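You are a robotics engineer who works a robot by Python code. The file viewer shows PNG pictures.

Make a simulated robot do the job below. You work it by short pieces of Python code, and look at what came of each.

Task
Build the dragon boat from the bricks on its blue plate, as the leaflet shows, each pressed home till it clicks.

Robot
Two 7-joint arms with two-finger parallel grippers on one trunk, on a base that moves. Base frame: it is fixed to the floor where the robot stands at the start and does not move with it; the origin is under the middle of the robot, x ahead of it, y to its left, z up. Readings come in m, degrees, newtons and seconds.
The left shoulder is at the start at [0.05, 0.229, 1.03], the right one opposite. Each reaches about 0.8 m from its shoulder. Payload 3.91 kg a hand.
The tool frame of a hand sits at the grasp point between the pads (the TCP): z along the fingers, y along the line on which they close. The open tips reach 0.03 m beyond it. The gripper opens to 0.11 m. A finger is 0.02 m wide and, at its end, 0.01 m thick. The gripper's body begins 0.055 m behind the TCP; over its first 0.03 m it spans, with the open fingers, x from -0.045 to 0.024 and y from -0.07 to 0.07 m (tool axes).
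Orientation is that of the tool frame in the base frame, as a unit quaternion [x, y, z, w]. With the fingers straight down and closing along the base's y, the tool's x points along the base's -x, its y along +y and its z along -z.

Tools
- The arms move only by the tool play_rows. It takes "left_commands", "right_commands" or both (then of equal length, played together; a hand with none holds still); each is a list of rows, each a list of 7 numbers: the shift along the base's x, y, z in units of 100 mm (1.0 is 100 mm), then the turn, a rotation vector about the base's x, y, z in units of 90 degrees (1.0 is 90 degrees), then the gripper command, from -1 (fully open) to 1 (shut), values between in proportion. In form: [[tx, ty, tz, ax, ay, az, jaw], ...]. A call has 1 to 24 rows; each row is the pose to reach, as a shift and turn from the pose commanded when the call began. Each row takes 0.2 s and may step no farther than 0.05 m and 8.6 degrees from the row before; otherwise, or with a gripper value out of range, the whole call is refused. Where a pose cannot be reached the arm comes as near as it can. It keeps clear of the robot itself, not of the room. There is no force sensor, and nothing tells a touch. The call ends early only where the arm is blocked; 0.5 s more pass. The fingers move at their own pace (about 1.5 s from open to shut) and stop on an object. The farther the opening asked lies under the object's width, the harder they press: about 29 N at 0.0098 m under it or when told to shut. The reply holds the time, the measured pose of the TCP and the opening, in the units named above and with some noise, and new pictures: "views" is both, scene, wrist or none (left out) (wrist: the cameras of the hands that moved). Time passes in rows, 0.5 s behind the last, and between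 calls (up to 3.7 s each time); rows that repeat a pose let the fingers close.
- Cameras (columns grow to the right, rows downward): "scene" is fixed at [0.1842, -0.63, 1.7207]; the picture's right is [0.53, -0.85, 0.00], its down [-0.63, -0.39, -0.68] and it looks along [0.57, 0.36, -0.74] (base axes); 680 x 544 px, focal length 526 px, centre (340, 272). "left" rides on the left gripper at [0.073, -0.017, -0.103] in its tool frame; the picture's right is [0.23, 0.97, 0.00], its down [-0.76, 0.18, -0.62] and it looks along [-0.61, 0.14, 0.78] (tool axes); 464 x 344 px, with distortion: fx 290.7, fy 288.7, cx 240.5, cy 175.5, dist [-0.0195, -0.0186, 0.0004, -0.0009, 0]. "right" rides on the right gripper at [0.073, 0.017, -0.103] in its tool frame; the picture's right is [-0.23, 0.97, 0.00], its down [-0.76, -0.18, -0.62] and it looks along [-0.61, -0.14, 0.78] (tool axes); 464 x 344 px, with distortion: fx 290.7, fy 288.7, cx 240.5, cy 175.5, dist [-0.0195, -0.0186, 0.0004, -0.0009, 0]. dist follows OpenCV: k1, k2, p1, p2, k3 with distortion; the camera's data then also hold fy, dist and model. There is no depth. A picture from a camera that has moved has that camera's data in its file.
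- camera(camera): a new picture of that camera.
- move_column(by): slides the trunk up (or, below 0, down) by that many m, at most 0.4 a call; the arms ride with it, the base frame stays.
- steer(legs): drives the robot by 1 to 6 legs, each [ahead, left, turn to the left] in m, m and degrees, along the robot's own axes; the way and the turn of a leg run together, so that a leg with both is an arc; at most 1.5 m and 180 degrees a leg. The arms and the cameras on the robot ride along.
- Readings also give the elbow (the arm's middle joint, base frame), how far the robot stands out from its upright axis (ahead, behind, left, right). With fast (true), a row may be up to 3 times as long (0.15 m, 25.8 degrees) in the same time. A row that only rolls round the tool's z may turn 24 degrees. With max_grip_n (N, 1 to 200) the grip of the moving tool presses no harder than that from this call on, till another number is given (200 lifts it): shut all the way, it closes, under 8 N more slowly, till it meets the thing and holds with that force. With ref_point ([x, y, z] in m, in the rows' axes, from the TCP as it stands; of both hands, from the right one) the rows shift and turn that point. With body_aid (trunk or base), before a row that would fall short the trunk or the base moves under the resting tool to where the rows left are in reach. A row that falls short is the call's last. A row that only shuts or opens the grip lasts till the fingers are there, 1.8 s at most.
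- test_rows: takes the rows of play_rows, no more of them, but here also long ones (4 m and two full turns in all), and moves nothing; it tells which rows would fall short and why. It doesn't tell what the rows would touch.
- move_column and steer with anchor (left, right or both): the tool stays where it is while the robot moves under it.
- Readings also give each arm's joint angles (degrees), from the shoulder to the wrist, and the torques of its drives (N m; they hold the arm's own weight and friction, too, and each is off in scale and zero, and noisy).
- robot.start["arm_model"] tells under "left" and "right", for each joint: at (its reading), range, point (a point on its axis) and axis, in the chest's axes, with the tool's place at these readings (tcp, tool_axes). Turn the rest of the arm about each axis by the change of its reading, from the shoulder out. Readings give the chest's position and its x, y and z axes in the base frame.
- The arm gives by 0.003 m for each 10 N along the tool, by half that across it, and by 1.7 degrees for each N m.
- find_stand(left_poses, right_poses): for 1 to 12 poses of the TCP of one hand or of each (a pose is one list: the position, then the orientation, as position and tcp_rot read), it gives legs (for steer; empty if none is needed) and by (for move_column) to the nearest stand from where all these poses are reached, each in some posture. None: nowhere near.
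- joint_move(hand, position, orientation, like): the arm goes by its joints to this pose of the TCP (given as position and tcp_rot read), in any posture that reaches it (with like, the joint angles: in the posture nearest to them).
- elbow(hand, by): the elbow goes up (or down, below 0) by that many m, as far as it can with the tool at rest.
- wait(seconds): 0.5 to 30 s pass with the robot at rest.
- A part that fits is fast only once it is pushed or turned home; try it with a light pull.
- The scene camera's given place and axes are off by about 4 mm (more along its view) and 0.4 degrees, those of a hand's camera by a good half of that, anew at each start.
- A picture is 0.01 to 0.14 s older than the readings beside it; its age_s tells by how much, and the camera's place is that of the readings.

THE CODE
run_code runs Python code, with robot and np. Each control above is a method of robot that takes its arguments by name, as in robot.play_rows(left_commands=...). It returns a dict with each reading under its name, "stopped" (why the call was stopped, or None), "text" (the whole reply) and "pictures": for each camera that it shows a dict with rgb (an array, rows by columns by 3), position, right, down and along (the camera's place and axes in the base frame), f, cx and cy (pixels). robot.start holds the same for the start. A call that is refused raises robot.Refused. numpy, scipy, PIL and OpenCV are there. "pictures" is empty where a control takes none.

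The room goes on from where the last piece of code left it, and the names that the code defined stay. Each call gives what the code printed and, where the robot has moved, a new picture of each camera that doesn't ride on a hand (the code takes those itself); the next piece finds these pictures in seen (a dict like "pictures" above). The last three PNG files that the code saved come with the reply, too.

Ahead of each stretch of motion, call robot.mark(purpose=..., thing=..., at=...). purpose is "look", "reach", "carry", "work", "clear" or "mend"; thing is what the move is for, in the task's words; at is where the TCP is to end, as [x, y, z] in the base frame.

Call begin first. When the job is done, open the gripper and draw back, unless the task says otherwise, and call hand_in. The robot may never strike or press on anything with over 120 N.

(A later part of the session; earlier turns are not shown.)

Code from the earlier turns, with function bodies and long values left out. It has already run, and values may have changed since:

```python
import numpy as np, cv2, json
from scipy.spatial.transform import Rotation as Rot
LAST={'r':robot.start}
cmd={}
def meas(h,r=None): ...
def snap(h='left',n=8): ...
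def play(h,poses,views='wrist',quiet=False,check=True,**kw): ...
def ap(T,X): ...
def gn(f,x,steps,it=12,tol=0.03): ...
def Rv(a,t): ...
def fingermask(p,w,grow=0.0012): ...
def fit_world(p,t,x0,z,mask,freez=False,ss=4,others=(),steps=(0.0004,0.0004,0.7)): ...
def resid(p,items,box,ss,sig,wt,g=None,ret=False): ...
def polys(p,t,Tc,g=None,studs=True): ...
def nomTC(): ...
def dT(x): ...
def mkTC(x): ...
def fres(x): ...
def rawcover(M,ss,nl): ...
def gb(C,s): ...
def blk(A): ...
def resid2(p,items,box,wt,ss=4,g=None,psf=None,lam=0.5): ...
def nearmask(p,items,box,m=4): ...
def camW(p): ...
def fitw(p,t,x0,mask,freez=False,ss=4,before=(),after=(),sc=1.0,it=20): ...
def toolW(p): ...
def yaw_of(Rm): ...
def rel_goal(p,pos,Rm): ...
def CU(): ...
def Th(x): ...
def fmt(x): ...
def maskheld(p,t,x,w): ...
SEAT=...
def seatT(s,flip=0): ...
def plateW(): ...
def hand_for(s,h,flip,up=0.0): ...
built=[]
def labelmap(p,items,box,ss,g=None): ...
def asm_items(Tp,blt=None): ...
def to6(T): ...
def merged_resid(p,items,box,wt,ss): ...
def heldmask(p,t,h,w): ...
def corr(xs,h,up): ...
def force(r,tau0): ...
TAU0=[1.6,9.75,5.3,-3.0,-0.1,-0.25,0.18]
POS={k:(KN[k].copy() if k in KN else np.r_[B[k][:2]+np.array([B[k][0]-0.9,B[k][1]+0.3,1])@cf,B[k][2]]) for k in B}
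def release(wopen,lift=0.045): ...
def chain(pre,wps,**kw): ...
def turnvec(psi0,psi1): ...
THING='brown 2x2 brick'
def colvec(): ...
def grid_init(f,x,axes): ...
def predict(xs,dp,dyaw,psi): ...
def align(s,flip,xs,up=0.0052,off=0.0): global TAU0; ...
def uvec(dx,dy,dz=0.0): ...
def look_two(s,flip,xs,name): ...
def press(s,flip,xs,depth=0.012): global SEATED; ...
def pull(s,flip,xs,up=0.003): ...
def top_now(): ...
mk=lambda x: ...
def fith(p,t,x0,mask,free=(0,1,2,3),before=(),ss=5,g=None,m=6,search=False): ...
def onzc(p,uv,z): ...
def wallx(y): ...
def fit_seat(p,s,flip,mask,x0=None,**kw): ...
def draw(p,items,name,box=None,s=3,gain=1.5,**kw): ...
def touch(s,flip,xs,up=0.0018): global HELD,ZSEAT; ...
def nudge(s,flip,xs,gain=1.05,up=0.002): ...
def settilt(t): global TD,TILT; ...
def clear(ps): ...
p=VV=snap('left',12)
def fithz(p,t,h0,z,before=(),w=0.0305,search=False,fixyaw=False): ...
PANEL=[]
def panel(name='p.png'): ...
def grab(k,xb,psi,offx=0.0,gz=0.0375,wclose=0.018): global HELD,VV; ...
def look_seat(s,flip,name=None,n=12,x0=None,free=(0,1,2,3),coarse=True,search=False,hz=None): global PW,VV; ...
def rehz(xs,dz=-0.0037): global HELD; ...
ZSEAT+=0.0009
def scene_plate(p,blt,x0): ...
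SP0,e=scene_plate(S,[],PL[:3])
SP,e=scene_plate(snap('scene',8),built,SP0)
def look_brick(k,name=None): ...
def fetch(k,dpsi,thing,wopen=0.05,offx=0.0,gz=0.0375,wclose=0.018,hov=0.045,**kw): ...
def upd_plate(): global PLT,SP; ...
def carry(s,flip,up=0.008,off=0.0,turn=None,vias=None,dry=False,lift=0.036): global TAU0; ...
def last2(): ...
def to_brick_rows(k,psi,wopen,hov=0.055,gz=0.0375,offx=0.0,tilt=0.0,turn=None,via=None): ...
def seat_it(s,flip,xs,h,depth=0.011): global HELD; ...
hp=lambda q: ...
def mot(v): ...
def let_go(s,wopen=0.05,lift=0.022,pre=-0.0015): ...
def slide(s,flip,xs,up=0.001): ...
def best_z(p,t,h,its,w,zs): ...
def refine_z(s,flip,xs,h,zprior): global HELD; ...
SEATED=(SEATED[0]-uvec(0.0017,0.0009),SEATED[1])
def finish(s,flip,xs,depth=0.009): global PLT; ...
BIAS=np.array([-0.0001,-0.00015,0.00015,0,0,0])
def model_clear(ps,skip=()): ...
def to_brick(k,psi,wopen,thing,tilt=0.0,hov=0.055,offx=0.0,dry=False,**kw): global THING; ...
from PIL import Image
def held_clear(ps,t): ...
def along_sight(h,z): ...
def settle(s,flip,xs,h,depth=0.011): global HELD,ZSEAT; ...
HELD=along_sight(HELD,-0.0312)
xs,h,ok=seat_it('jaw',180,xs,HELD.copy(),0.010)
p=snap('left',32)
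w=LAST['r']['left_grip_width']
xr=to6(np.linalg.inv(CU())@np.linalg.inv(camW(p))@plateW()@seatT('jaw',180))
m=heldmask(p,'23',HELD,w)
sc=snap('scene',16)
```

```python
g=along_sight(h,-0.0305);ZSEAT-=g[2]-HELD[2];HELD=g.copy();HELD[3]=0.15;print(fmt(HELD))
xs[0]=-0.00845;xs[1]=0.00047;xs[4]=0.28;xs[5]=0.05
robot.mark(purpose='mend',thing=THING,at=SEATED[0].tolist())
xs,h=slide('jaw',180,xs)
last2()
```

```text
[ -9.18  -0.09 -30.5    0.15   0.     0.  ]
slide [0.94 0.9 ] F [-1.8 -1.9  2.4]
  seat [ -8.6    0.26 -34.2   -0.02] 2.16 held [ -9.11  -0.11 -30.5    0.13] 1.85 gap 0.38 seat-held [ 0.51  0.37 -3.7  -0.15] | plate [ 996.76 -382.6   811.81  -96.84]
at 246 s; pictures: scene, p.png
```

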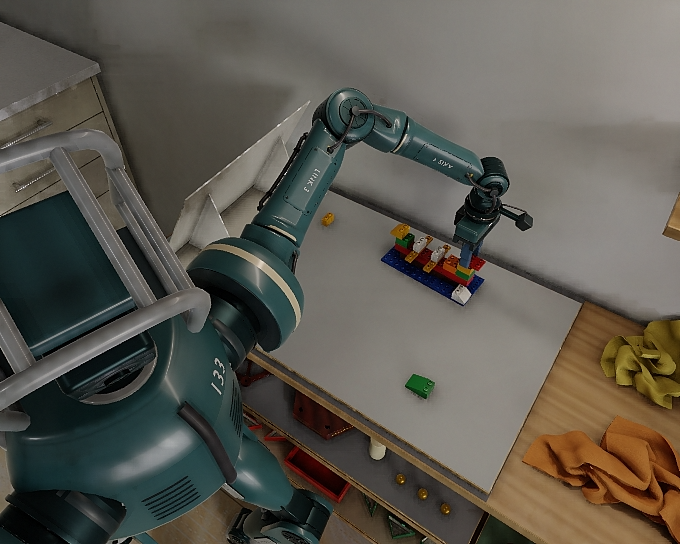

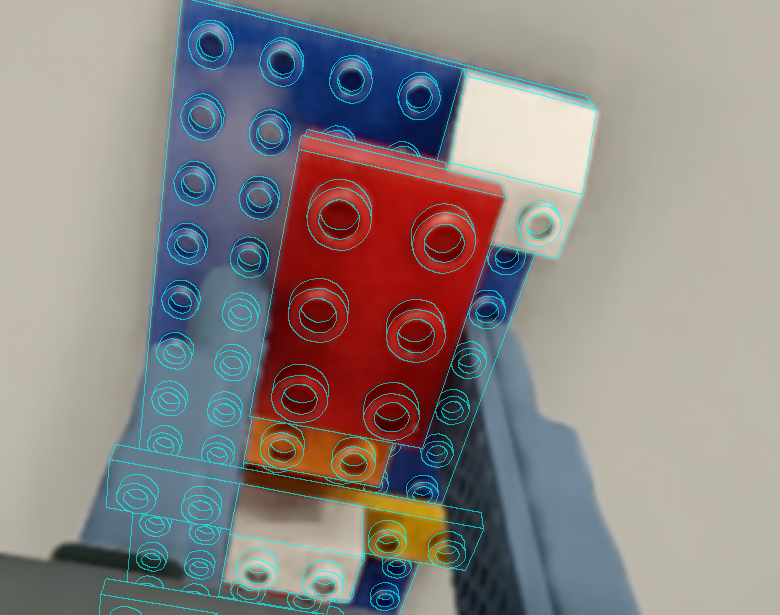

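```python
BIAS[:3]=[0.0,0.0,0.0001];HELD[:2]=h[:2]
xs,h=slide('jaw',180,xs)
last2()
```

```text
slide [0.91 0.66] F [-1.4 -2.   2.9]
  seat [ -8.62   0.25 -34.38   0.01] 2.15 held [ -9.14  -0.14 -30.5    0.13] 1.83 gap 0.37 seat-held [ 0.53  0.39 -3.88 -0.11] | plate [ 996.65 -381.79  811.96  -96.76]
at 247 s; pictures: scene, p.png
```

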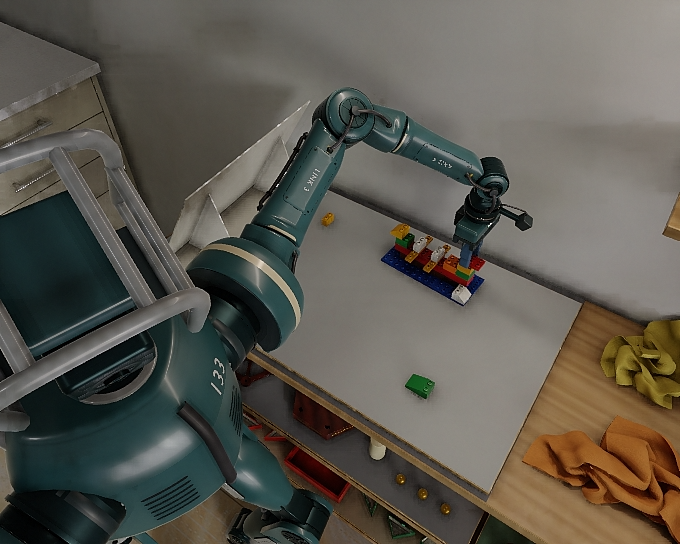

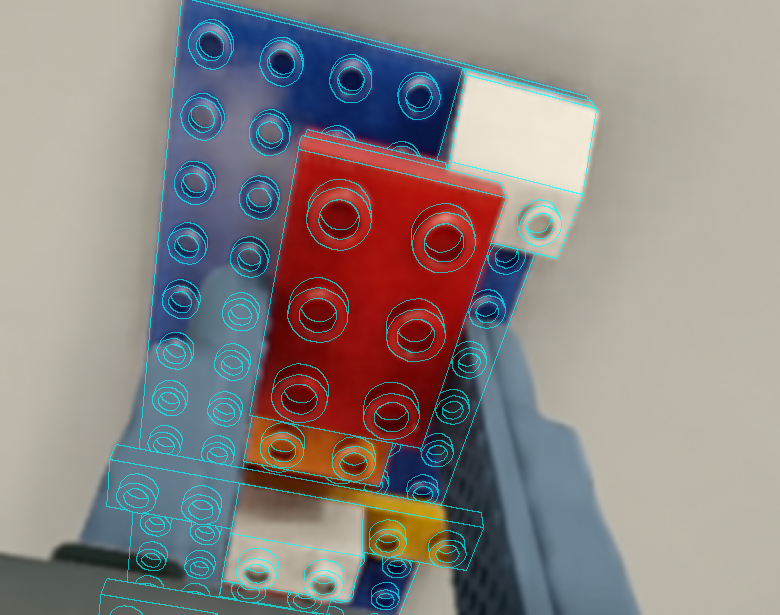

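```python
ms=[]
for i in range(6):
    c=robot.camera(camera='left');pp=c['pictures']['left'];ms.append(toolW(pp)[:3,3])
ms=np.array(ms);Rz=Rot.from_euler('z',-yaw_of(cmd['left'][1]),degrees=True)
print(Rz.apply(ms-cmd['left'][0])*1e3);print('meas',Rz.apply(meas('left')[0]-cmd['left'][0])*1e3,'cmd-seated',Rz.apply(cmd['left'][0]-SEATED[0])*1e3)
sp,e=scene_plate(snap('scene',16),built,SP);print(np.array([0.9994,-0.3807,-95.6])+sp-SP0,e,'before',np.array([0.9994,-0.3807,-95.6])+SP-SP0)
```

```text
[[-1.288  -1.8466  1.2023]
 [-1.288  -1.8466  1.2023]
 [-1.288  -1.8466  1.2023]
 [-1.288  -1.8466  1.2023]
 [-1.288  -1.8466  1.2023]
 [-1.288  -1.8466  1.2023]]
meas [-0.8171 -1.0785  3.0816] cmd-seated [ 1.8541  1.5665 -0.0283]
[  0.9959  -0.3817 -96.9195] 8.34505358939876 before [  0.9964  -0.3821 -96.8448]
at 247 s; pictures: none, as the robot has not moved
```

```python
gp=cmd['left'][0]+uvec(0.0006,0.0003);gp[2]=ZSEAT;j=cmd['left'][2]
r=play('left',[(gp+[0,0,dz],cmd['left'][1],j) for dz in (0.0028,0.001)],quiet=True)
print('F',force(r,TAU0),Rz.apply(meas('left')[0]-cmd['left'][0])*1e3)
xs,h=look_seat('jaw',180,x0=np.r_[(HELD+BIAS)[:4],xs[4:]]+[0,0,-0.0035,0,0,0])
last2()
```

```text
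F [-3.1  0.6  3.8] [-0.375  -0.0391  2.0816]
  seat [ -8.62  -0.44 -33.69   0.11] 2.17 held [ -9.12  -0.14 -30.5    0.11] 1.92 gap 0.35 seat-held [ 0.5  -0.3  -3.19 -0.01] | plate [ 996.99 -379.52  811.76  -96.7 ]
at 248 s; pictures: scene, p.png
```

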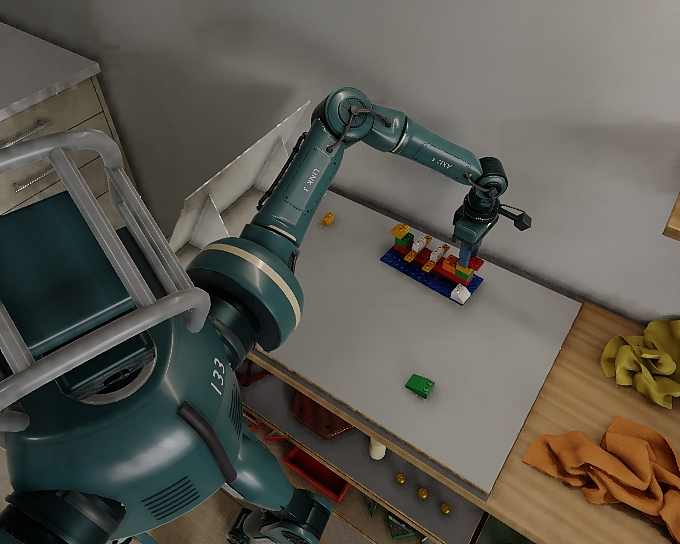

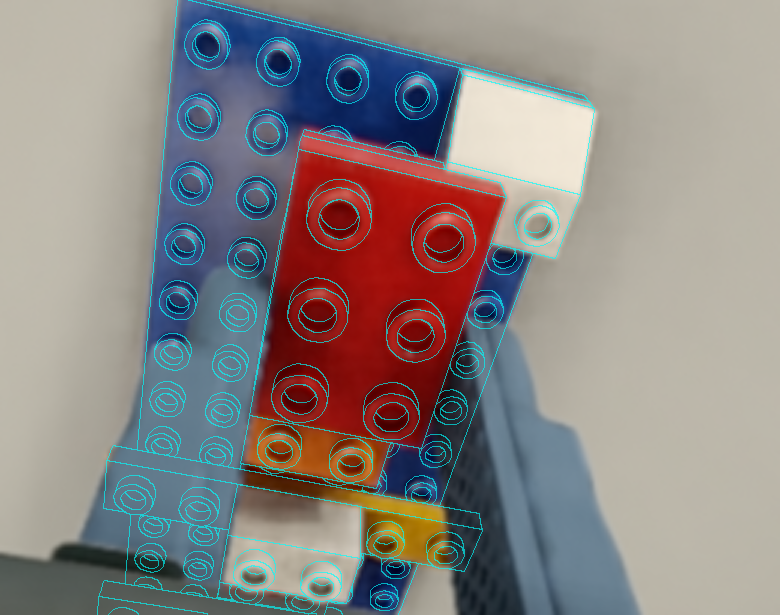

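```python
HELD[:2]=h[:2];BIAS[:3]=[0.0005,-0.0003,0.0001]
xs,h,ok=finish('jaw',180,xs,0.0095)
last2()
sc=snap('scene',16);Image.fromarray(np.uint8(np.clip(sc['rgb']*1.5,0,255))).crop((430,230,505,310)).resize((900,960),Image.BICUBIC).save('s.png')
```

```text
pressed: F [-2.6 -2.5 14.1] meas-cmd [ 0.4 -0.2  8.9]
  seat [ -8.57   0.17 -30.69  -0.16] 2.13 held [ -9.11  -0.13 -30.5    0.04] 1.87 gap 0.35 seat-held [ 0.54  0.3  -0.19 -0.2 ] | plate [ 996.36 -380.47  811.59  -96.98]
HOME went down mm 3.00 gap by sight line mm -0.88
at 249 s; pictures: scene, p.png, s.png
```

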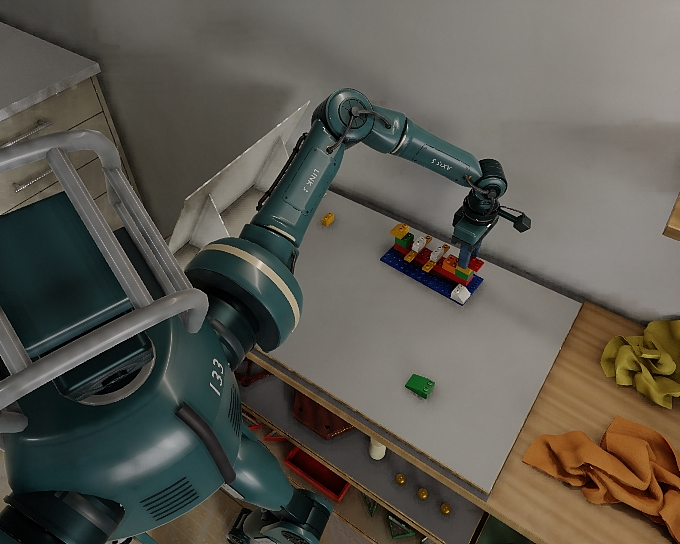

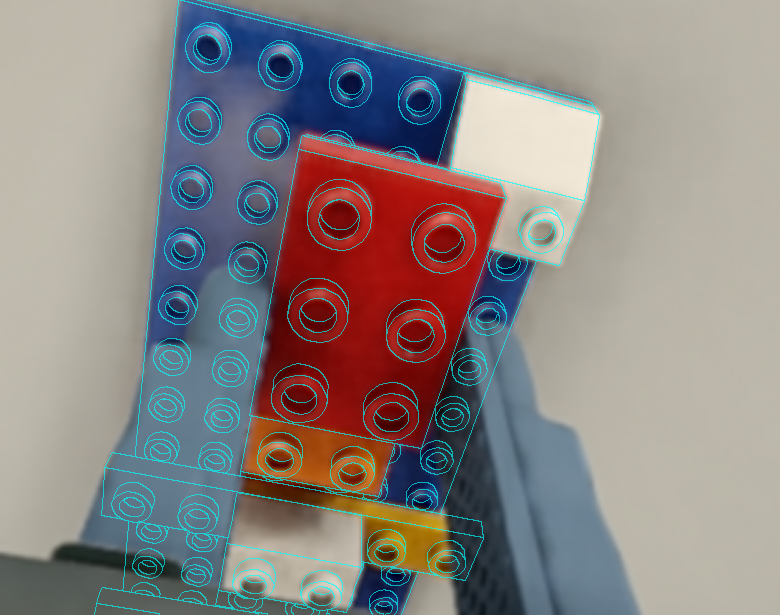

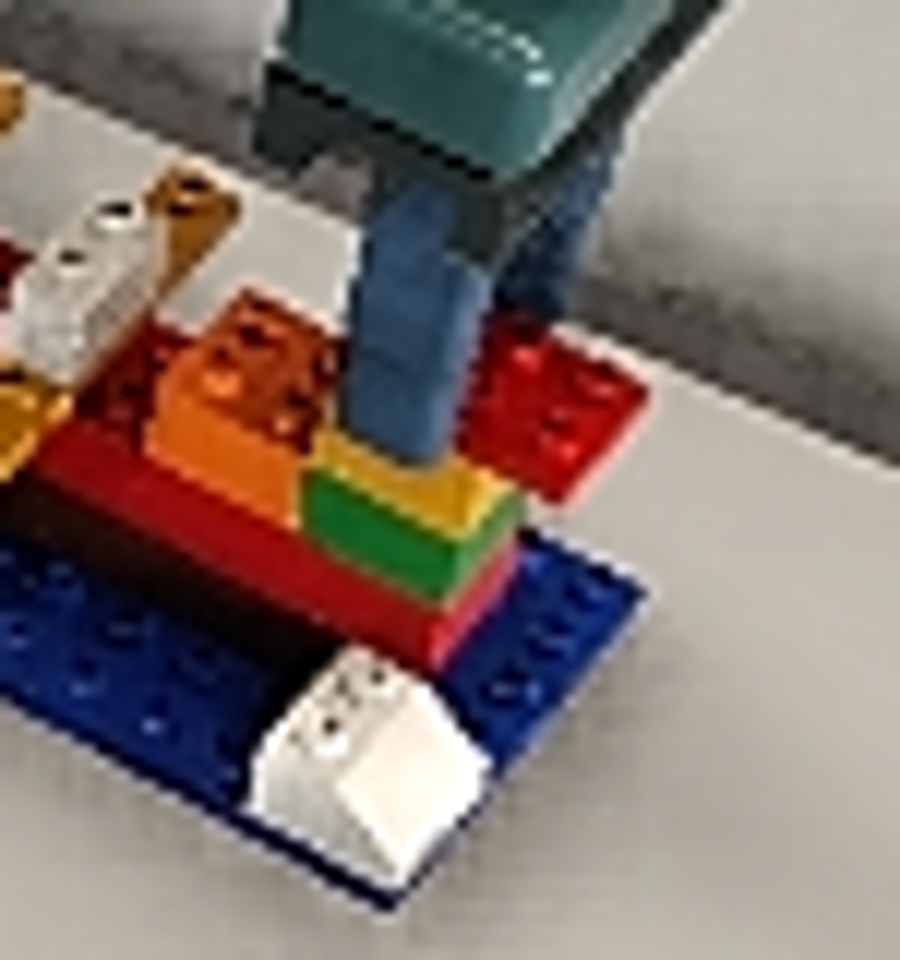

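```python
let_go('jaw',0.052,lift=0.02)
to_brick('gslope',POS['gslope'][2],0.052,'green slope',hov=0.045,offx=-0.003,gz=0.0345,dry=True)
p=snap('left',16)
x0=np.r_[(HELD)[:4],xs[4:]]+[0,0,-0.02,0,0,0]
m=fingermask(p,0.052+0.003,0.0005)
built.remove('jaw')
x,e=fit_seat(p,'jaw',180,np.maximum(m,cv2.dilate((labelmap(p,[('23',CU()@Th(x0))],(0,0,464,344),1)>0).astype(np.uint8),np.ones((13,13),np.uint8))),x0,free=(0,1,2,3));built.append('jaw')
print(fmt(x),e)
its=asm_items(CU()@Th(x)@np.linalg.inv(seatT('jaw',180)))
PANEL.append(draw(p,its,None,(120,10,380,215),3,1.8));panel()
```

```text
9 wall 0.083 leaflet 0.433 table 0.0045 model 0.0150
every row is in reach
[ -9.42  -2.71 -51.43   0.08   0.28   0.05] 2.5257435862118705
at 250 s; pictures: scene, p.png
```

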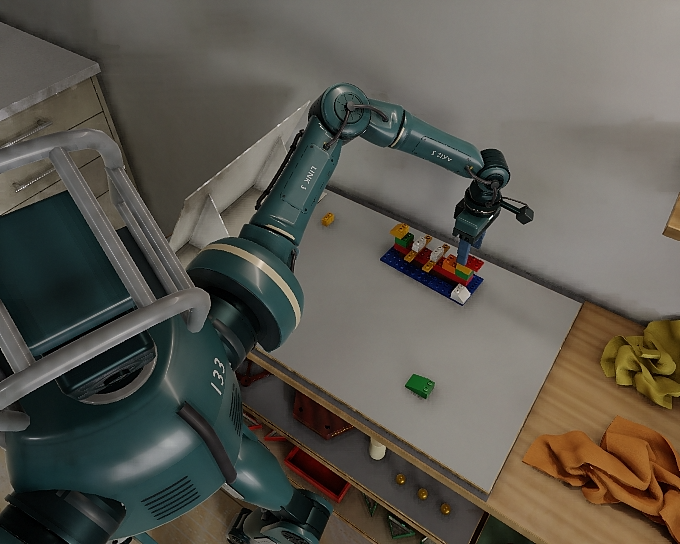

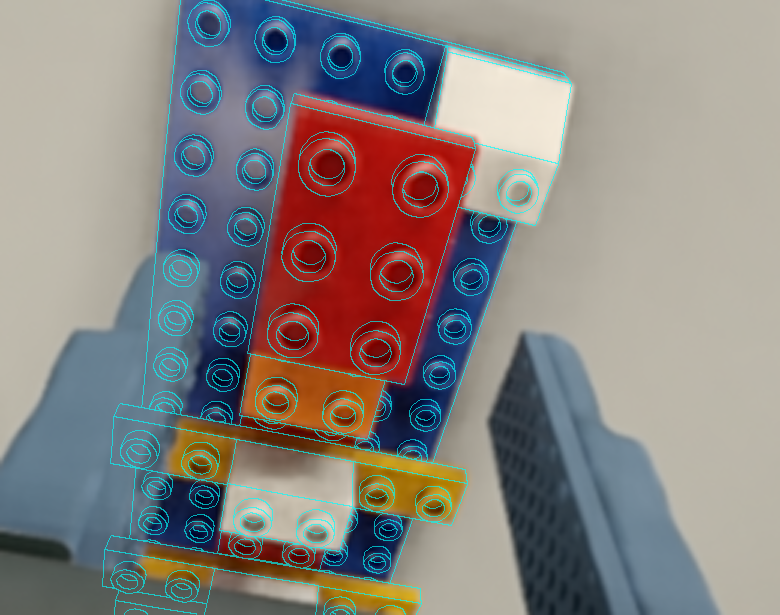

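```python
h=fetch('gslope',0,'green slope',wopen=0.052,offx=-0.003,gz=0.0345,hov=0.045)
ps=carry('head',0,dry=True,lift=0.05,turn=180)
print(model_clear(ps),np.array(held_clear(ps,'s3')))
for q in ps: print(np.round(q[0],3),round(yaw_of(q[1])))
panel()
```

```text
9 wall 0.083 leaflet 0.433 table 0.0045 model 0.0150
t 252.2 stopped None | [0.7042, -0.4944, 0.8922] [-0.67, 0.742, 0.0, 0.0] w 0.0516 q [-18.0, 132.3, -12.8, 130.3, -72.9, 40.4, 24.5] elb [0.7871, -0.3128, 1.303] base [0.3169, -0.2192, -86.0] chest [0.3169, -0.2151, 1.1172]
   meas-cmd mm [-0.6  1.   1.5] deg [ 0.    0.   -0.03]
gslope [ 704.12 -493.8   811.2    85.93] 1.03 was [ 0.7051 -0.4924 84.1898] cam-cmd [-1.1 -0.9  0.6]
plate [  0.9963  -0.38   -96.6381   0.8125] 12.1 NOT used
wall 0.349 leaflet 0.477 table 0.0050
w 0.0305 held [  3.11   0.09 -34.5    0.22] 1.43 gap 0.41 world z 809.9
25 wall 0.069 leaflet 0.392 table 0.0200
every row is in reach
model 0.0080 [213.  212.2 204.6 189.3 173.8 159.  144.9 131.6 121.2 114.3 109.1 105.4 102.3  98.2  88.8  78.9  69.9  56.6  42.3  31.   25.6  25.5  23.9  11.5   3.5]
[ 0.705 -0.496  0.861] 86
[ 0.706 -0.496  0.889] 86
[ 0.716 -0.495  0.898] 93
[ 0.729 -0.493  0.901] 101
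[ 0.743 -0.492  0.904] 110
[ 0.756 -0.49   0.906] 118
[ 0.769 -0.489  0.909] 126
[ 0.783 -0.487  0.912] 135
[ 0.795 -0.486  0.916] 143
[ 0.805 -0.485  0.922] 152
[ 0.815 -0.484  0.928] 160
[ 0.825 -0.483  0.934] 168
[ 0.835 -0.481  0.94 ] 177
[ 0.845 -0.48   0.946] -175
[ 0.855 -0.479  0.952] -167
[ 0.865 -0.478  0.958] -158
[ 0.876 -0.477  0.964] -150
[ 0.891 -0.475  0.965] -141
[ 0.909 -0.473  0.965] -133
[ 0.927 -0.471  0.965] -125
[ 0.945 -0.469  0.965] -116
[ 0.963 -0.467  0.965] -108
[ 0.98  -0.465  0.964] -99
[ 0.986 -0.465  0.951] -97
[ 0.986 -0.465  0.943] -97
at 254 s; pictures: scene, p.png
```

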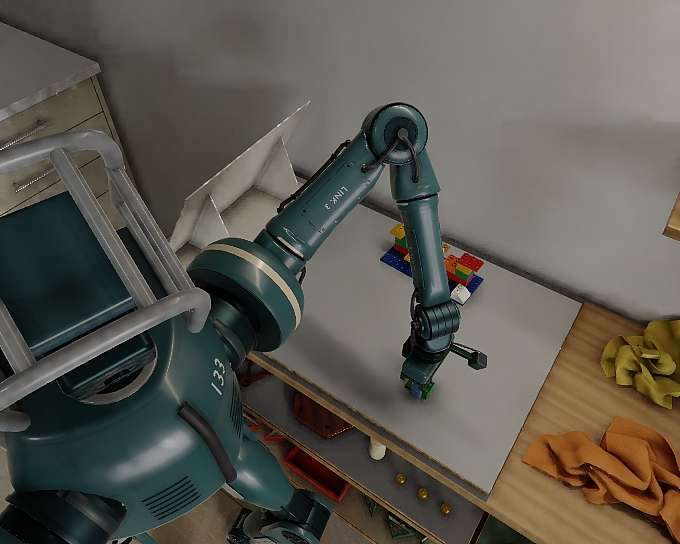

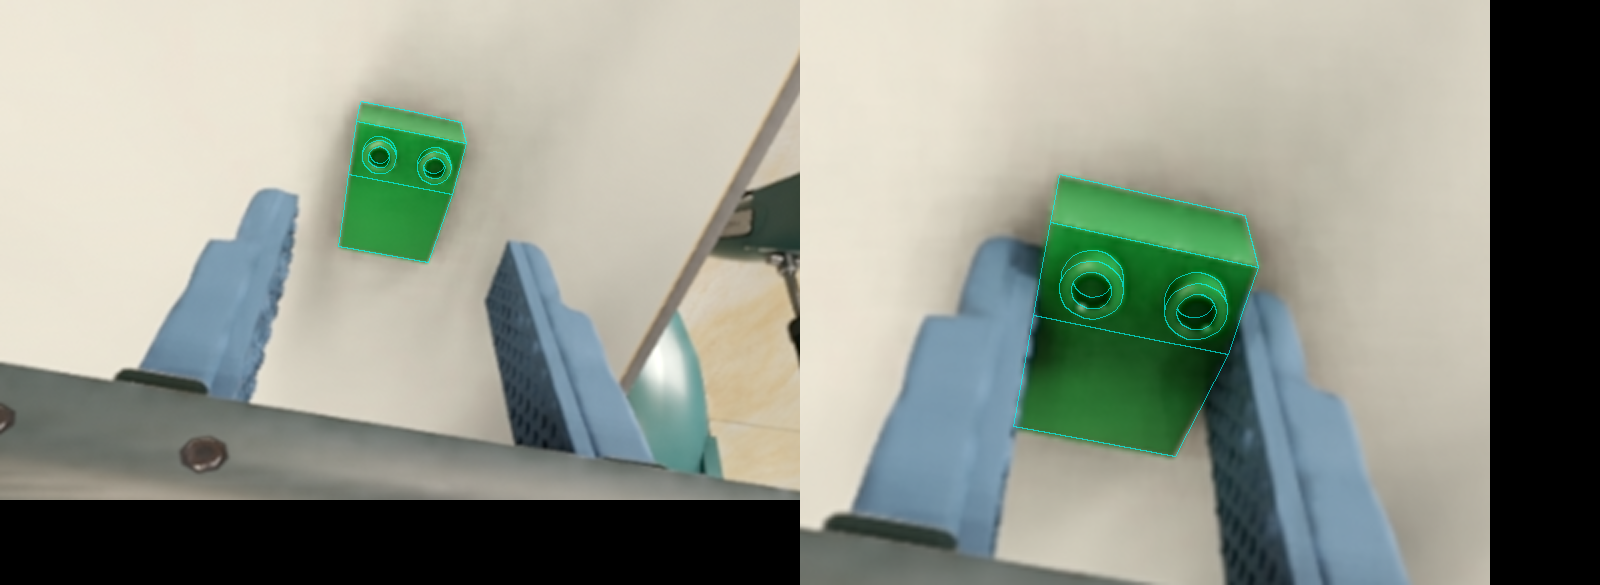

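```python
HELD=along_sight(HELD,-0.0335);BIAS[:3]=[0.0001,0.0,0.0001]
for lf in (0.04,0.03,0.025):
    ps=carry('head',0,dry=True,lift=lf,turn=180)
    if len(ps)<=24: break
hc=np.array(held_clear(ps,'s3'));print(lf,model_clear(ps),hc)
assert hc[:-2].min()>15
xs,h=carry('head',0,lift=lf,turn=180)
panel()
```

```text
25 wall 0.069 leaflet 0.392 table 0.0198
every row is in reach
25 wall 0.069 leaflet 0.392 table 0.0195
every row is in reach
25 wall 0.069 leaflet 0.392 table 0.0190
every row is in reach
0.025 model 0.0070 [212.7 206.1 191.6 176.  160.9 146.4 132.6 120.3 111.7 105.5 101.   98.1  95.2  92.   84.2  75.3  66.5  52.8  39.6  29.5  25.5  25.5  23.5  11.2   3.5]
25 wall 0.069 leaflet 0.392 table 0.0190
t 259.8 stopped None | [0.9848, -0.4651, 0.9422] [0.749, 0.662, -0.001, 0.0] w 0.0305 q [-15.5, 130.1, -41.7, 82.0, -27.6, 53.4, 127.3] elb [0.7984, -0.2934, 1.2946] base [0.3169, -0.2192, -86.0] chest [0.317, -0.2152, 1.117]
   meas-cmd mm [-1.2  0.2  0. ] deg [-0.08  0.09  0.15]
  seat [  7.58  -0.47 -39.94  -0.67] 4.48 held [  2.74  -0.4  -33.5   -0.44] 2.42 gap 0.33 seat-held [ 4.84 -0.07 -6.44 -0.23] | plate [ 993.93 -383.52  812.94  -97.69]
at 260 s; pictures: scene, p.png
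```

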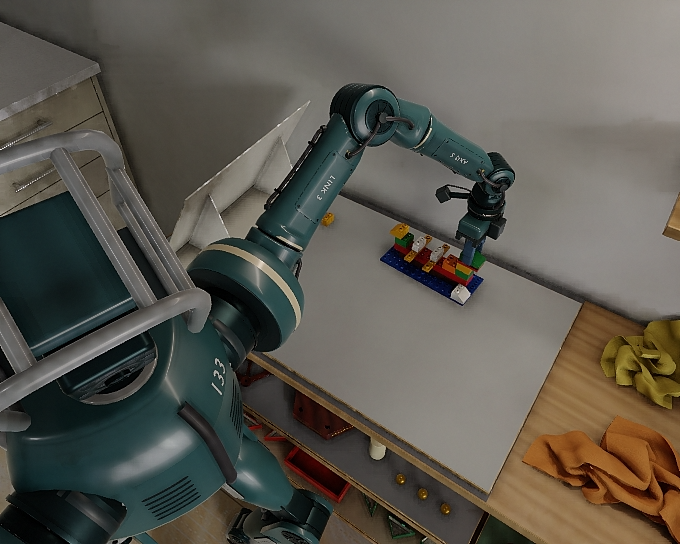

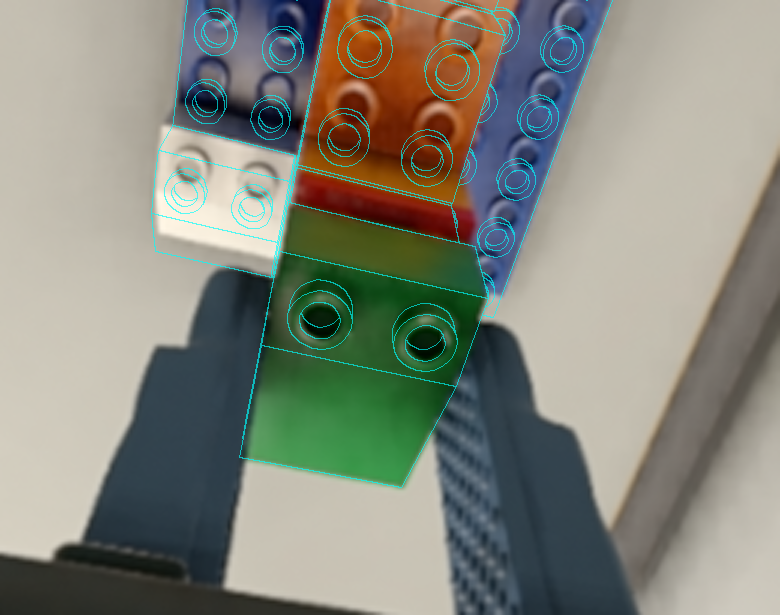

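```python
p=snap('left',24);w=LAST['r']['left_grip_width'];m=heldmask(p,'s3',HELD,w)
xr=to6(np.linalg.inv(CU())@np.linalg.inv(camW(p))@plateW()@seatT('head',0));print('by readings',fmt(xr))
Si=np.linalg.inv(seatT('head',0));M=labelmap(p,asm_items(CU()@Th(xr)@Si),(0,0,464,344),1)>0;M&=m==0;ys,xx=np.where(M)
box=(max(xx.min()-12,0),max(ys.min()-12,0),min(xx.max()+13,464),min(ys.max()+13,344));res=[]
for dx in (-0.006,-0.004,-0.002,0,0.002):
    x0=xr.copy();x0[0]+=dx
    x,e=fit_seat(p,'head',0,m,x0,free=(0,1,2,3),coarse=False,box=box);print(dx,fmt(x),round(e,2));res.append((e,x))
xs=min(res,key=lambda a:a[0])[1]
xs,h=look_seat('head',0,x0=xs,coarse=False,n=24)
PANEL[:]=[draw(VV,asm_items(CU()@Th(xs)@Si)+[('s3',CU()@Th(h))],None,(130,0,380,200),5,2.2)];panel()
Image.fromarray(np.uint8(np.clip(VV['f32']*2.2,0,255))).crop((130,0,380,200)).resize((1250,1000),Image.BICUBIC).save('l.png')
```

```text
by readings [  4.26   2.66 -40.37   0.04   0.04   0.07]
-0.006 [ -1.7    2.69 -40.49   0.04   0.04   0.07] 5.08
-0.004 [  1.01  -0.24 -38.79  -0.36   0.04   0.07] 2.53
-0.002 [  1.68   0.07 -41.5   -0.22   0.04   0.07] 2.7
0 [  2.96   1.27 -41.95   0.99   0.04   0.07] 3.98
0.002 [  6.73   2.62 -40.3   -0.3    0.04   0.07] 4.99
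  seat [  1.01  -0.24 -38.79  -0.36] 2.55 held [  2.78  -0.15 -33.5   -0.09] 2.18 gap 0.50 seat-held [-1.77 -0.08 -5.29 -0.27] | plate [ 994.48 -376.96  814.07  -97.38]
at 260 s; pictures: p.png, l.png
```

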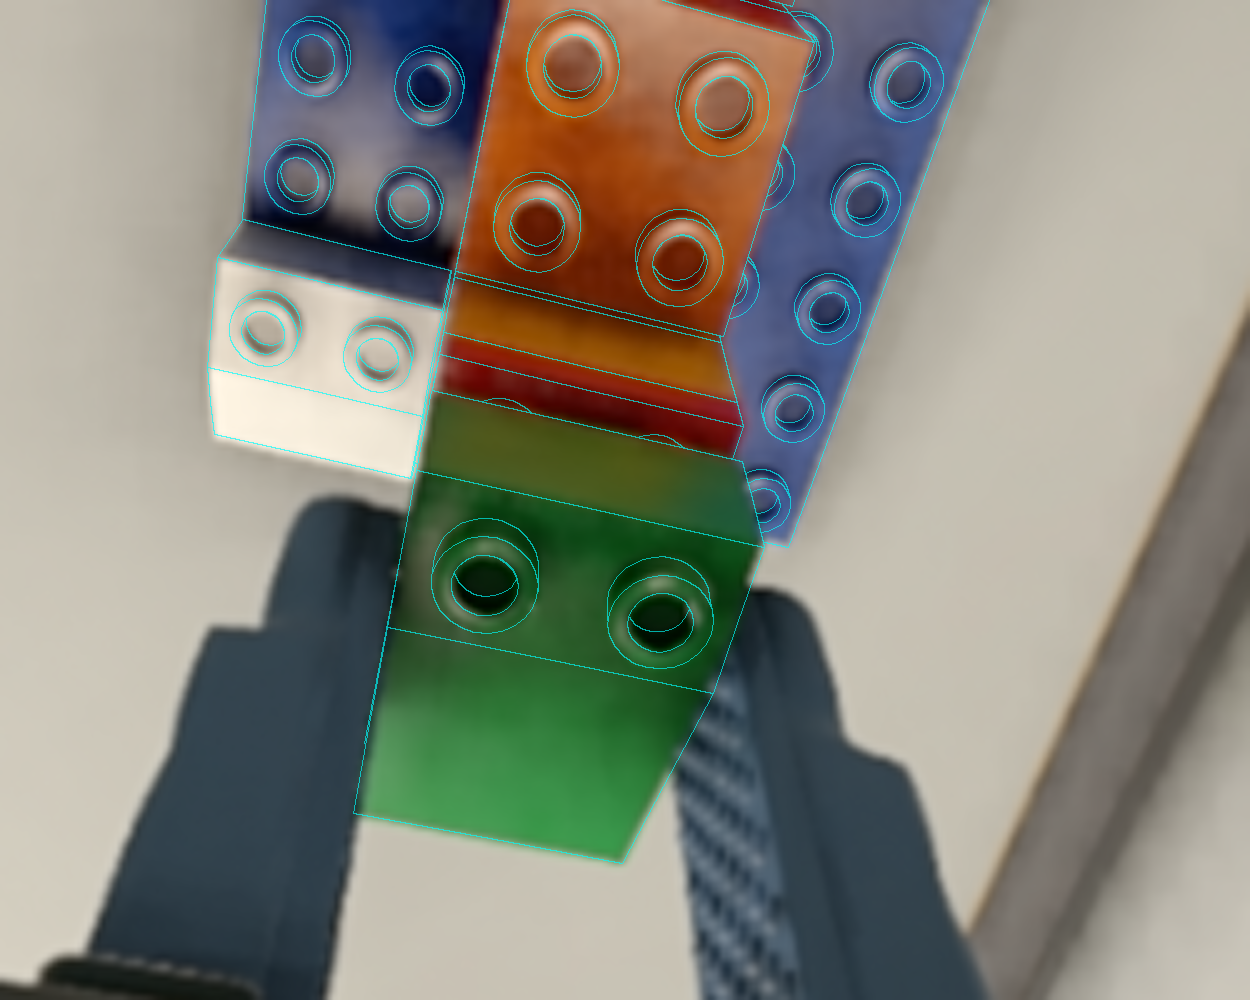

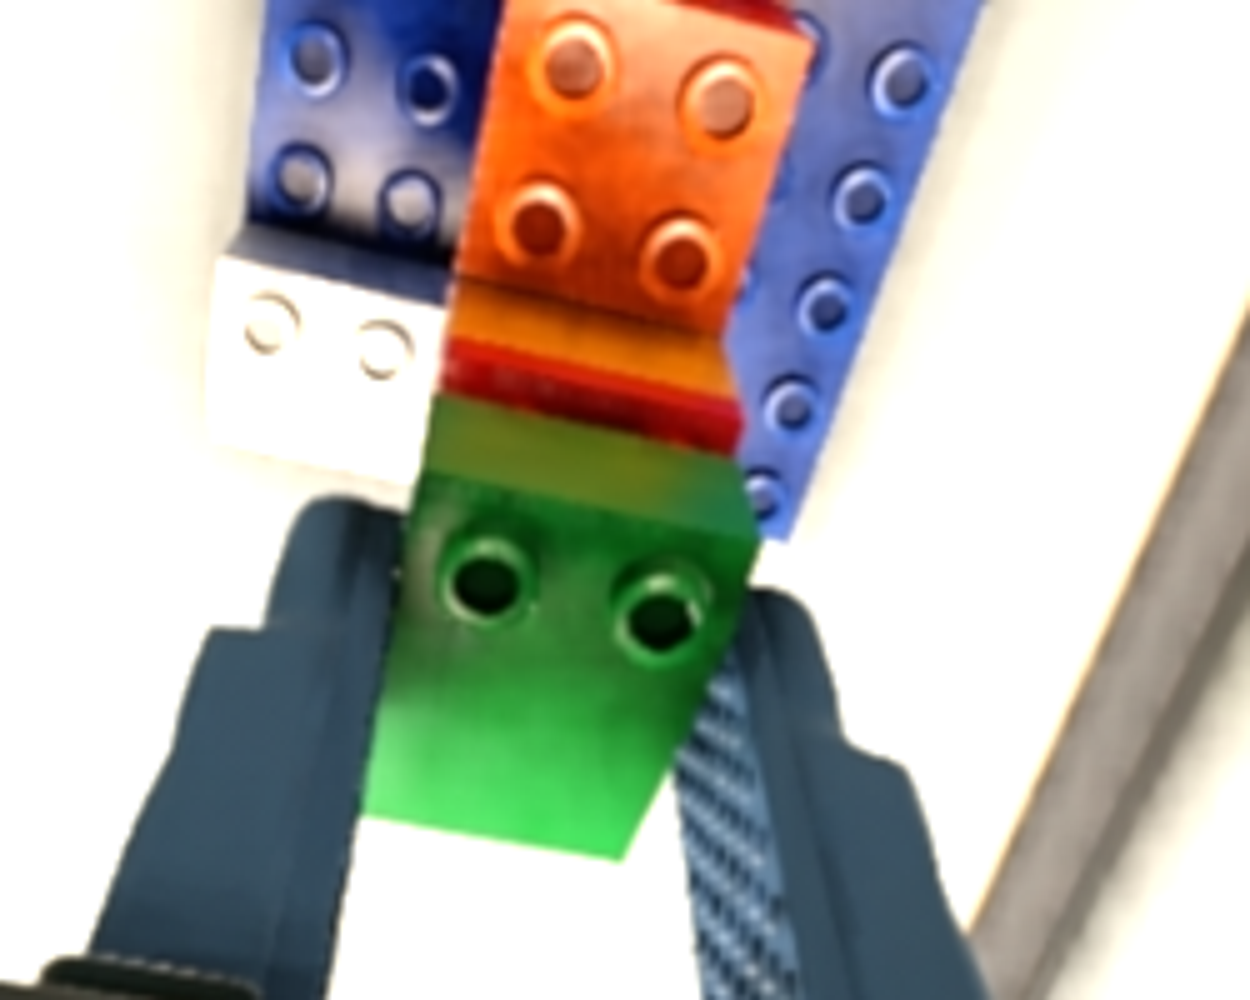

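```python
import time
def cost_fn(p,s,flip,m,x0,ss=4):
    cu=CU();Si=np.linalg.inv(seatT(s,flip));mkf=lambda x:asm_items(cu@Th(x)@Si)
    M=labelmap(p,mkf(x0),(0,0,464,344),1)>0;M&=m==0;ys,xx=np.where(M)
    box=(max(xx.min()-8,0),max(ys.min()-8,0),min(xx.max()+9,464),min(ys.max()+9,344))
    wt=nearmask(p,mkf(x0),box,8)*(1.0-m[box[1]:box[3],box[0]:box[2]])
    return lambda x:resid2(p,mkf(x),box,wt,ss)
f=cost_fn(VV,'head',0,m,xs);t0=time.time();r_=f(xs);print(time.time()-t0,r_.shape,np.sqrt(np.mean(r_**2)))
```

```text
0.20470786094665527 (44544,) 2.604488149661272
at 260 s; pictures: none, as the robot has not moved
```

```python
def polish(p,s,flip,m,x0,tilt=None,sig=0.2,c=None,ss=5):
    """fit in well-conditioned variables; tilt: prior (from readings) or None to keep"""
    f=cost_fn(p,s,flip,m,x0,ss);o=np.linalg.inv(CU())[:3,3]
    c=np.array([-0.025,0,x0[2]-0.04]) if c is None else c;v=(c-o)/(c-o)[2];cl=ap(np.linalg.inv(Th(x0)),c[None])[0]
    def mkx(u):
        x=np.array(x0,float);x[3]+=u[3]
        if len(u)>4: x[4:6]+=u[4:6]
        x[:3]+=c-ap(Th(x),cl[None])[0]+np.array([u[0],u[1],0])+v*u[2];return x
    if tilt is None: u,e=gn(lambda u:f(mkx(u)),np.zeros(4),[2.5e-4,2.5e-4,1.2e-3,0.3],it=8,tol=0.03)
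    else:
        k=np.sqrt(np.mean(f(x0)**2))*8/sig
        u,e=gn(lambda u:np.r_[f(mkx(u)),k*(x0[4:6]+u[4:6]-tilt)],np.zeros(6),[2.5e-4,2.5e-4,1.2e-3,0.3,0.5,0.5],it=8,tol=0.03)
    return mkx(u),e
for x0 in (xs,res[2][1]):
    x,e=polish(VV,'head',0,m,x0);print(fmt(x),round(e,3))
    x,e=polish(VV,'head',0,m,x,tilt=xr[4:6]);print('  tilt',fmt(x),round(e,3))
its=asm_items(CU()@Th(x)@Si)
for z in (-0.0345,-0.0335,-0.0325):
    g,e,gp_=fithz(VV,'s3',HELD,z,its,w);print(fmt(g),round(e,3),round(gp_*1e3,2))
```

```text
[  1.18  -0.23 -39.35  -0.37   0.04   0.07] 2.497
  tilt [  1.26   0.27 -39.68  -0.24  -0.4    0.12] 2.253
[  1.21  -0.21 -39.51  -0.28   0.04   0.07] 2.48
  tilt [  1.25   0.25 -39.61  -0.26  -0.38   0.14] 2.27
[  3.28  -0.03 -34.5   -0.21   0.     0.  ] 2.151 0.32
[  2.74  -0.17 -33.5   -0.22   0.     0.  ] 2.166 0.45
[  2.21  -0.34 -32.5   -0.24   0.     0.  ] 2.157 0.61
at 260 s; pictures: none, as the robot has not moved
```

```python
xs=x.copy();HELD=np.array([0.00274,-0.0001,-0.0335,-0.1,0,0]);BIAS[:3]=[0,0,0.0001]
def fine(s,flip,xs,h):
    w=LAST['r']['left_grip_width'];t=SEAT[s][0];m=heldmask(VV,t,HELD,w)
    x,e=polish(VV,s,flip,m,xs);x,e=polish(VV,s,flip,m,x,tilt=xs[4:6],sig=0.25)
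    its=asm_items(CU()@Th(x)@np.linalg.inv(seatT(s,flip)));g,e2,_=fithz(VV,t,h,HELD[2],its,w)
    print('  fine seat',fmt(x),round(e,2),'held',fmt(g)[:4],round(e2,2),'seat-held',fmt(x-g)[:4])
    PANEL.append(draw(VV,its+[(t,CU()@Th(g))],None,(120,10,380,215),3,2.0));return x,g
xs,h=touch('head',0,xs)
xs,h=fine('head',0,xs,h)
last2()
```

```text
touch: F [0.8 0.7 3.3]
  seat [  2.43  -1.49 -38.39  -0.26] 2.27 held [  2.7   -0.3  -33.5   -0.03] 2.05 gap 0.39 seat-held [-0.27 -1.19 -4.89 -0.23] | plate [ 994.34 -377.03  813.57  -97.34]
  fine seat [  2.4   -1.51 -38.35  -0.21  -0.38   0.14] 2.3 held [  2.73  -0.29 -33.5   -0.28] 2.04 seat-held [-0.33 -1.21 -4.85  0.07]
at 261 s; pictures: scene, p.png
```

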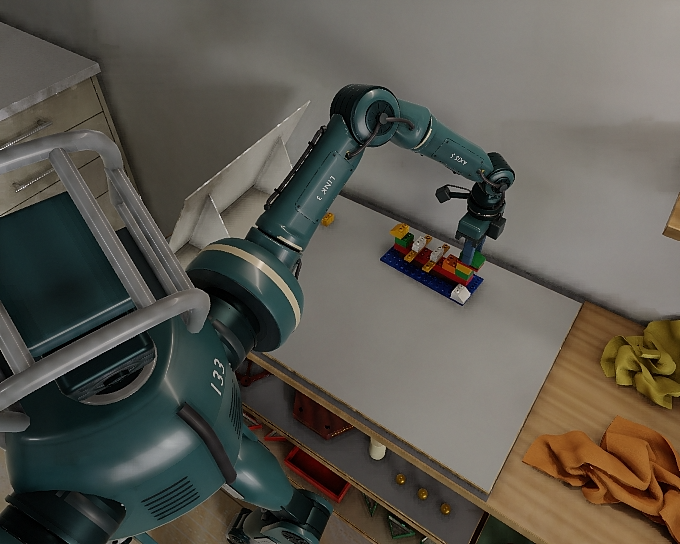

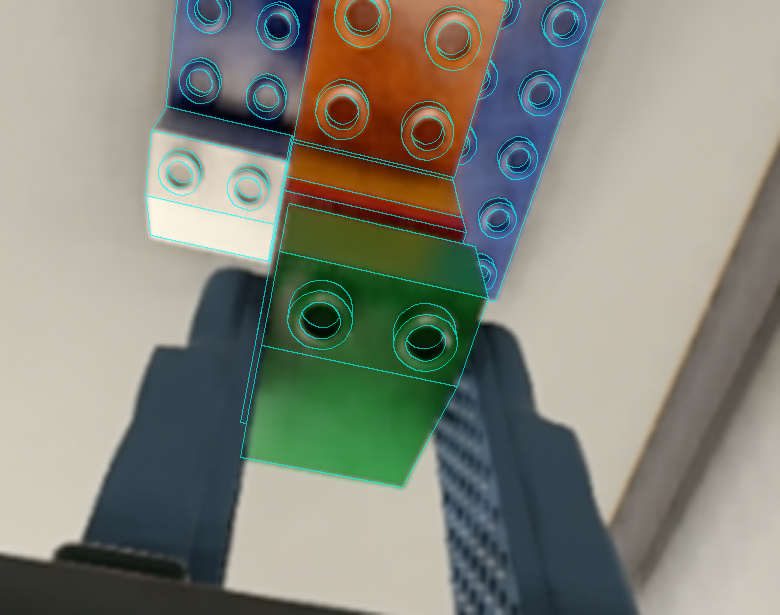

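```python
g=along_sight(h,-0.0343);ZSEAT+=0.0008;HELD=g.copy();HELD[3]=-0.2;print(fmt(HELD),fmt(xs-HELD))
xs,h=nudge('head',0,xs,gain=1.0,up=0.0015)
xs,h=fine('head',0,xs,h)
print('lag',uvec(0,0)*0+Rot.from_euler('z',-yaw_of(cmd['left'][1]),degrees=True).apply(meas('left')[0]-cmd['left'][0])*1e3)
last2()
```

```text
[  3.19  -0.2  -34.3   -0.2    0.     0.  ] [-0.79 -1.31 -4.05 -0.01 -0.38  0.14]
nudge [-0.79 -1.31] F [-1.3  1.3  2.7]
  seat [  3.33  -0.42 -37.92  -0.44] 2.39 held [  3.15  -0.38 -34.3   -0.51] 2.19 gap 0.26 seat-held [ 0.17 -0.04 -3.62  0.07] | plate [ 994.09 -377.3   812.61  -97.5 ]
  fine seat [  3.36  -0.34 -37.73  -0.48  -0.5    0.2 ] 2.29 held [  3.16  -0.29 -34.3   -0.25] 2.11 seat-held [ 0.2  -0.06 -3.43 -0.23]
lag [-0.7757 -1.1645  0.4129]
at 261 s; pictures: scene, p.png
```

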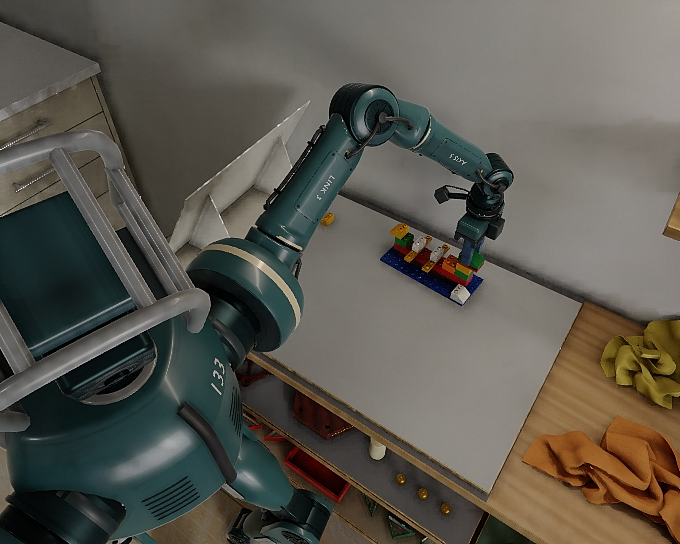

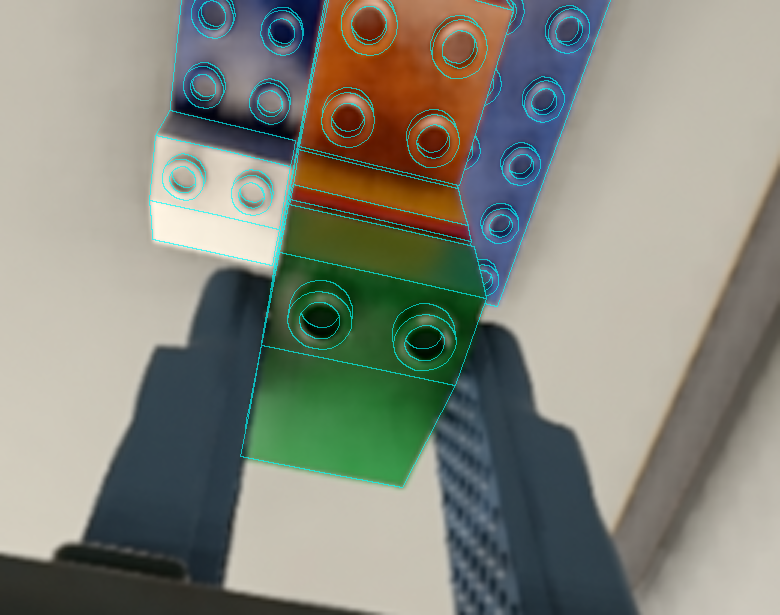

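```python
HELD[:2]=h[:2];BIAS[:3]=[0.0002,-0.00005,0.0001]
xs,h,ok=finish('head',0,xs,0.0125)
xs,h=fine('head',0,xs,h)
last2()
p=snap('left',24);Image.fromarray(np.uint8(np.clip(p['f32']*2.0,0,255))).crop((170,35,320,145)).resize((1050,770),Image.BICUBIC).save('l.png')
sc=snap('scene',16);Image.fromarray(np.uint8(np.clip(sc['rgb']*1.5,0,255))).crop((430,230,505,310)).resize((900,960),Image.BICUBIC).save('s.png')
```

```text
pressed: F [-2.5  3.4 18.5] meas-cmd [-1.6 -0.8 11.6]
  seat [  3.2   -0.46 -34.18  -0.45] 2.38 held [  3.18  -0.28 -34.3   -0.56] 2.13 gap 0.30 seat-held [ 0.02 -0.18  0.12  0.11] | plate [ 992.34 -377.07  813.08  -97.52]
HOME went down mm 3.55 gap by sight line mm -0.17
  fine seat [  3.17  -0.29 -34.31  -0.46  -0.66   0.11] 2.3 held [  3.16  -0.38 -34.3   -0.3 ] 2.05 seat-held [ 0.01  0.08 -0.01 -0.16]
at 263 s; pictures: scene, p.png, l.png, s.png
```

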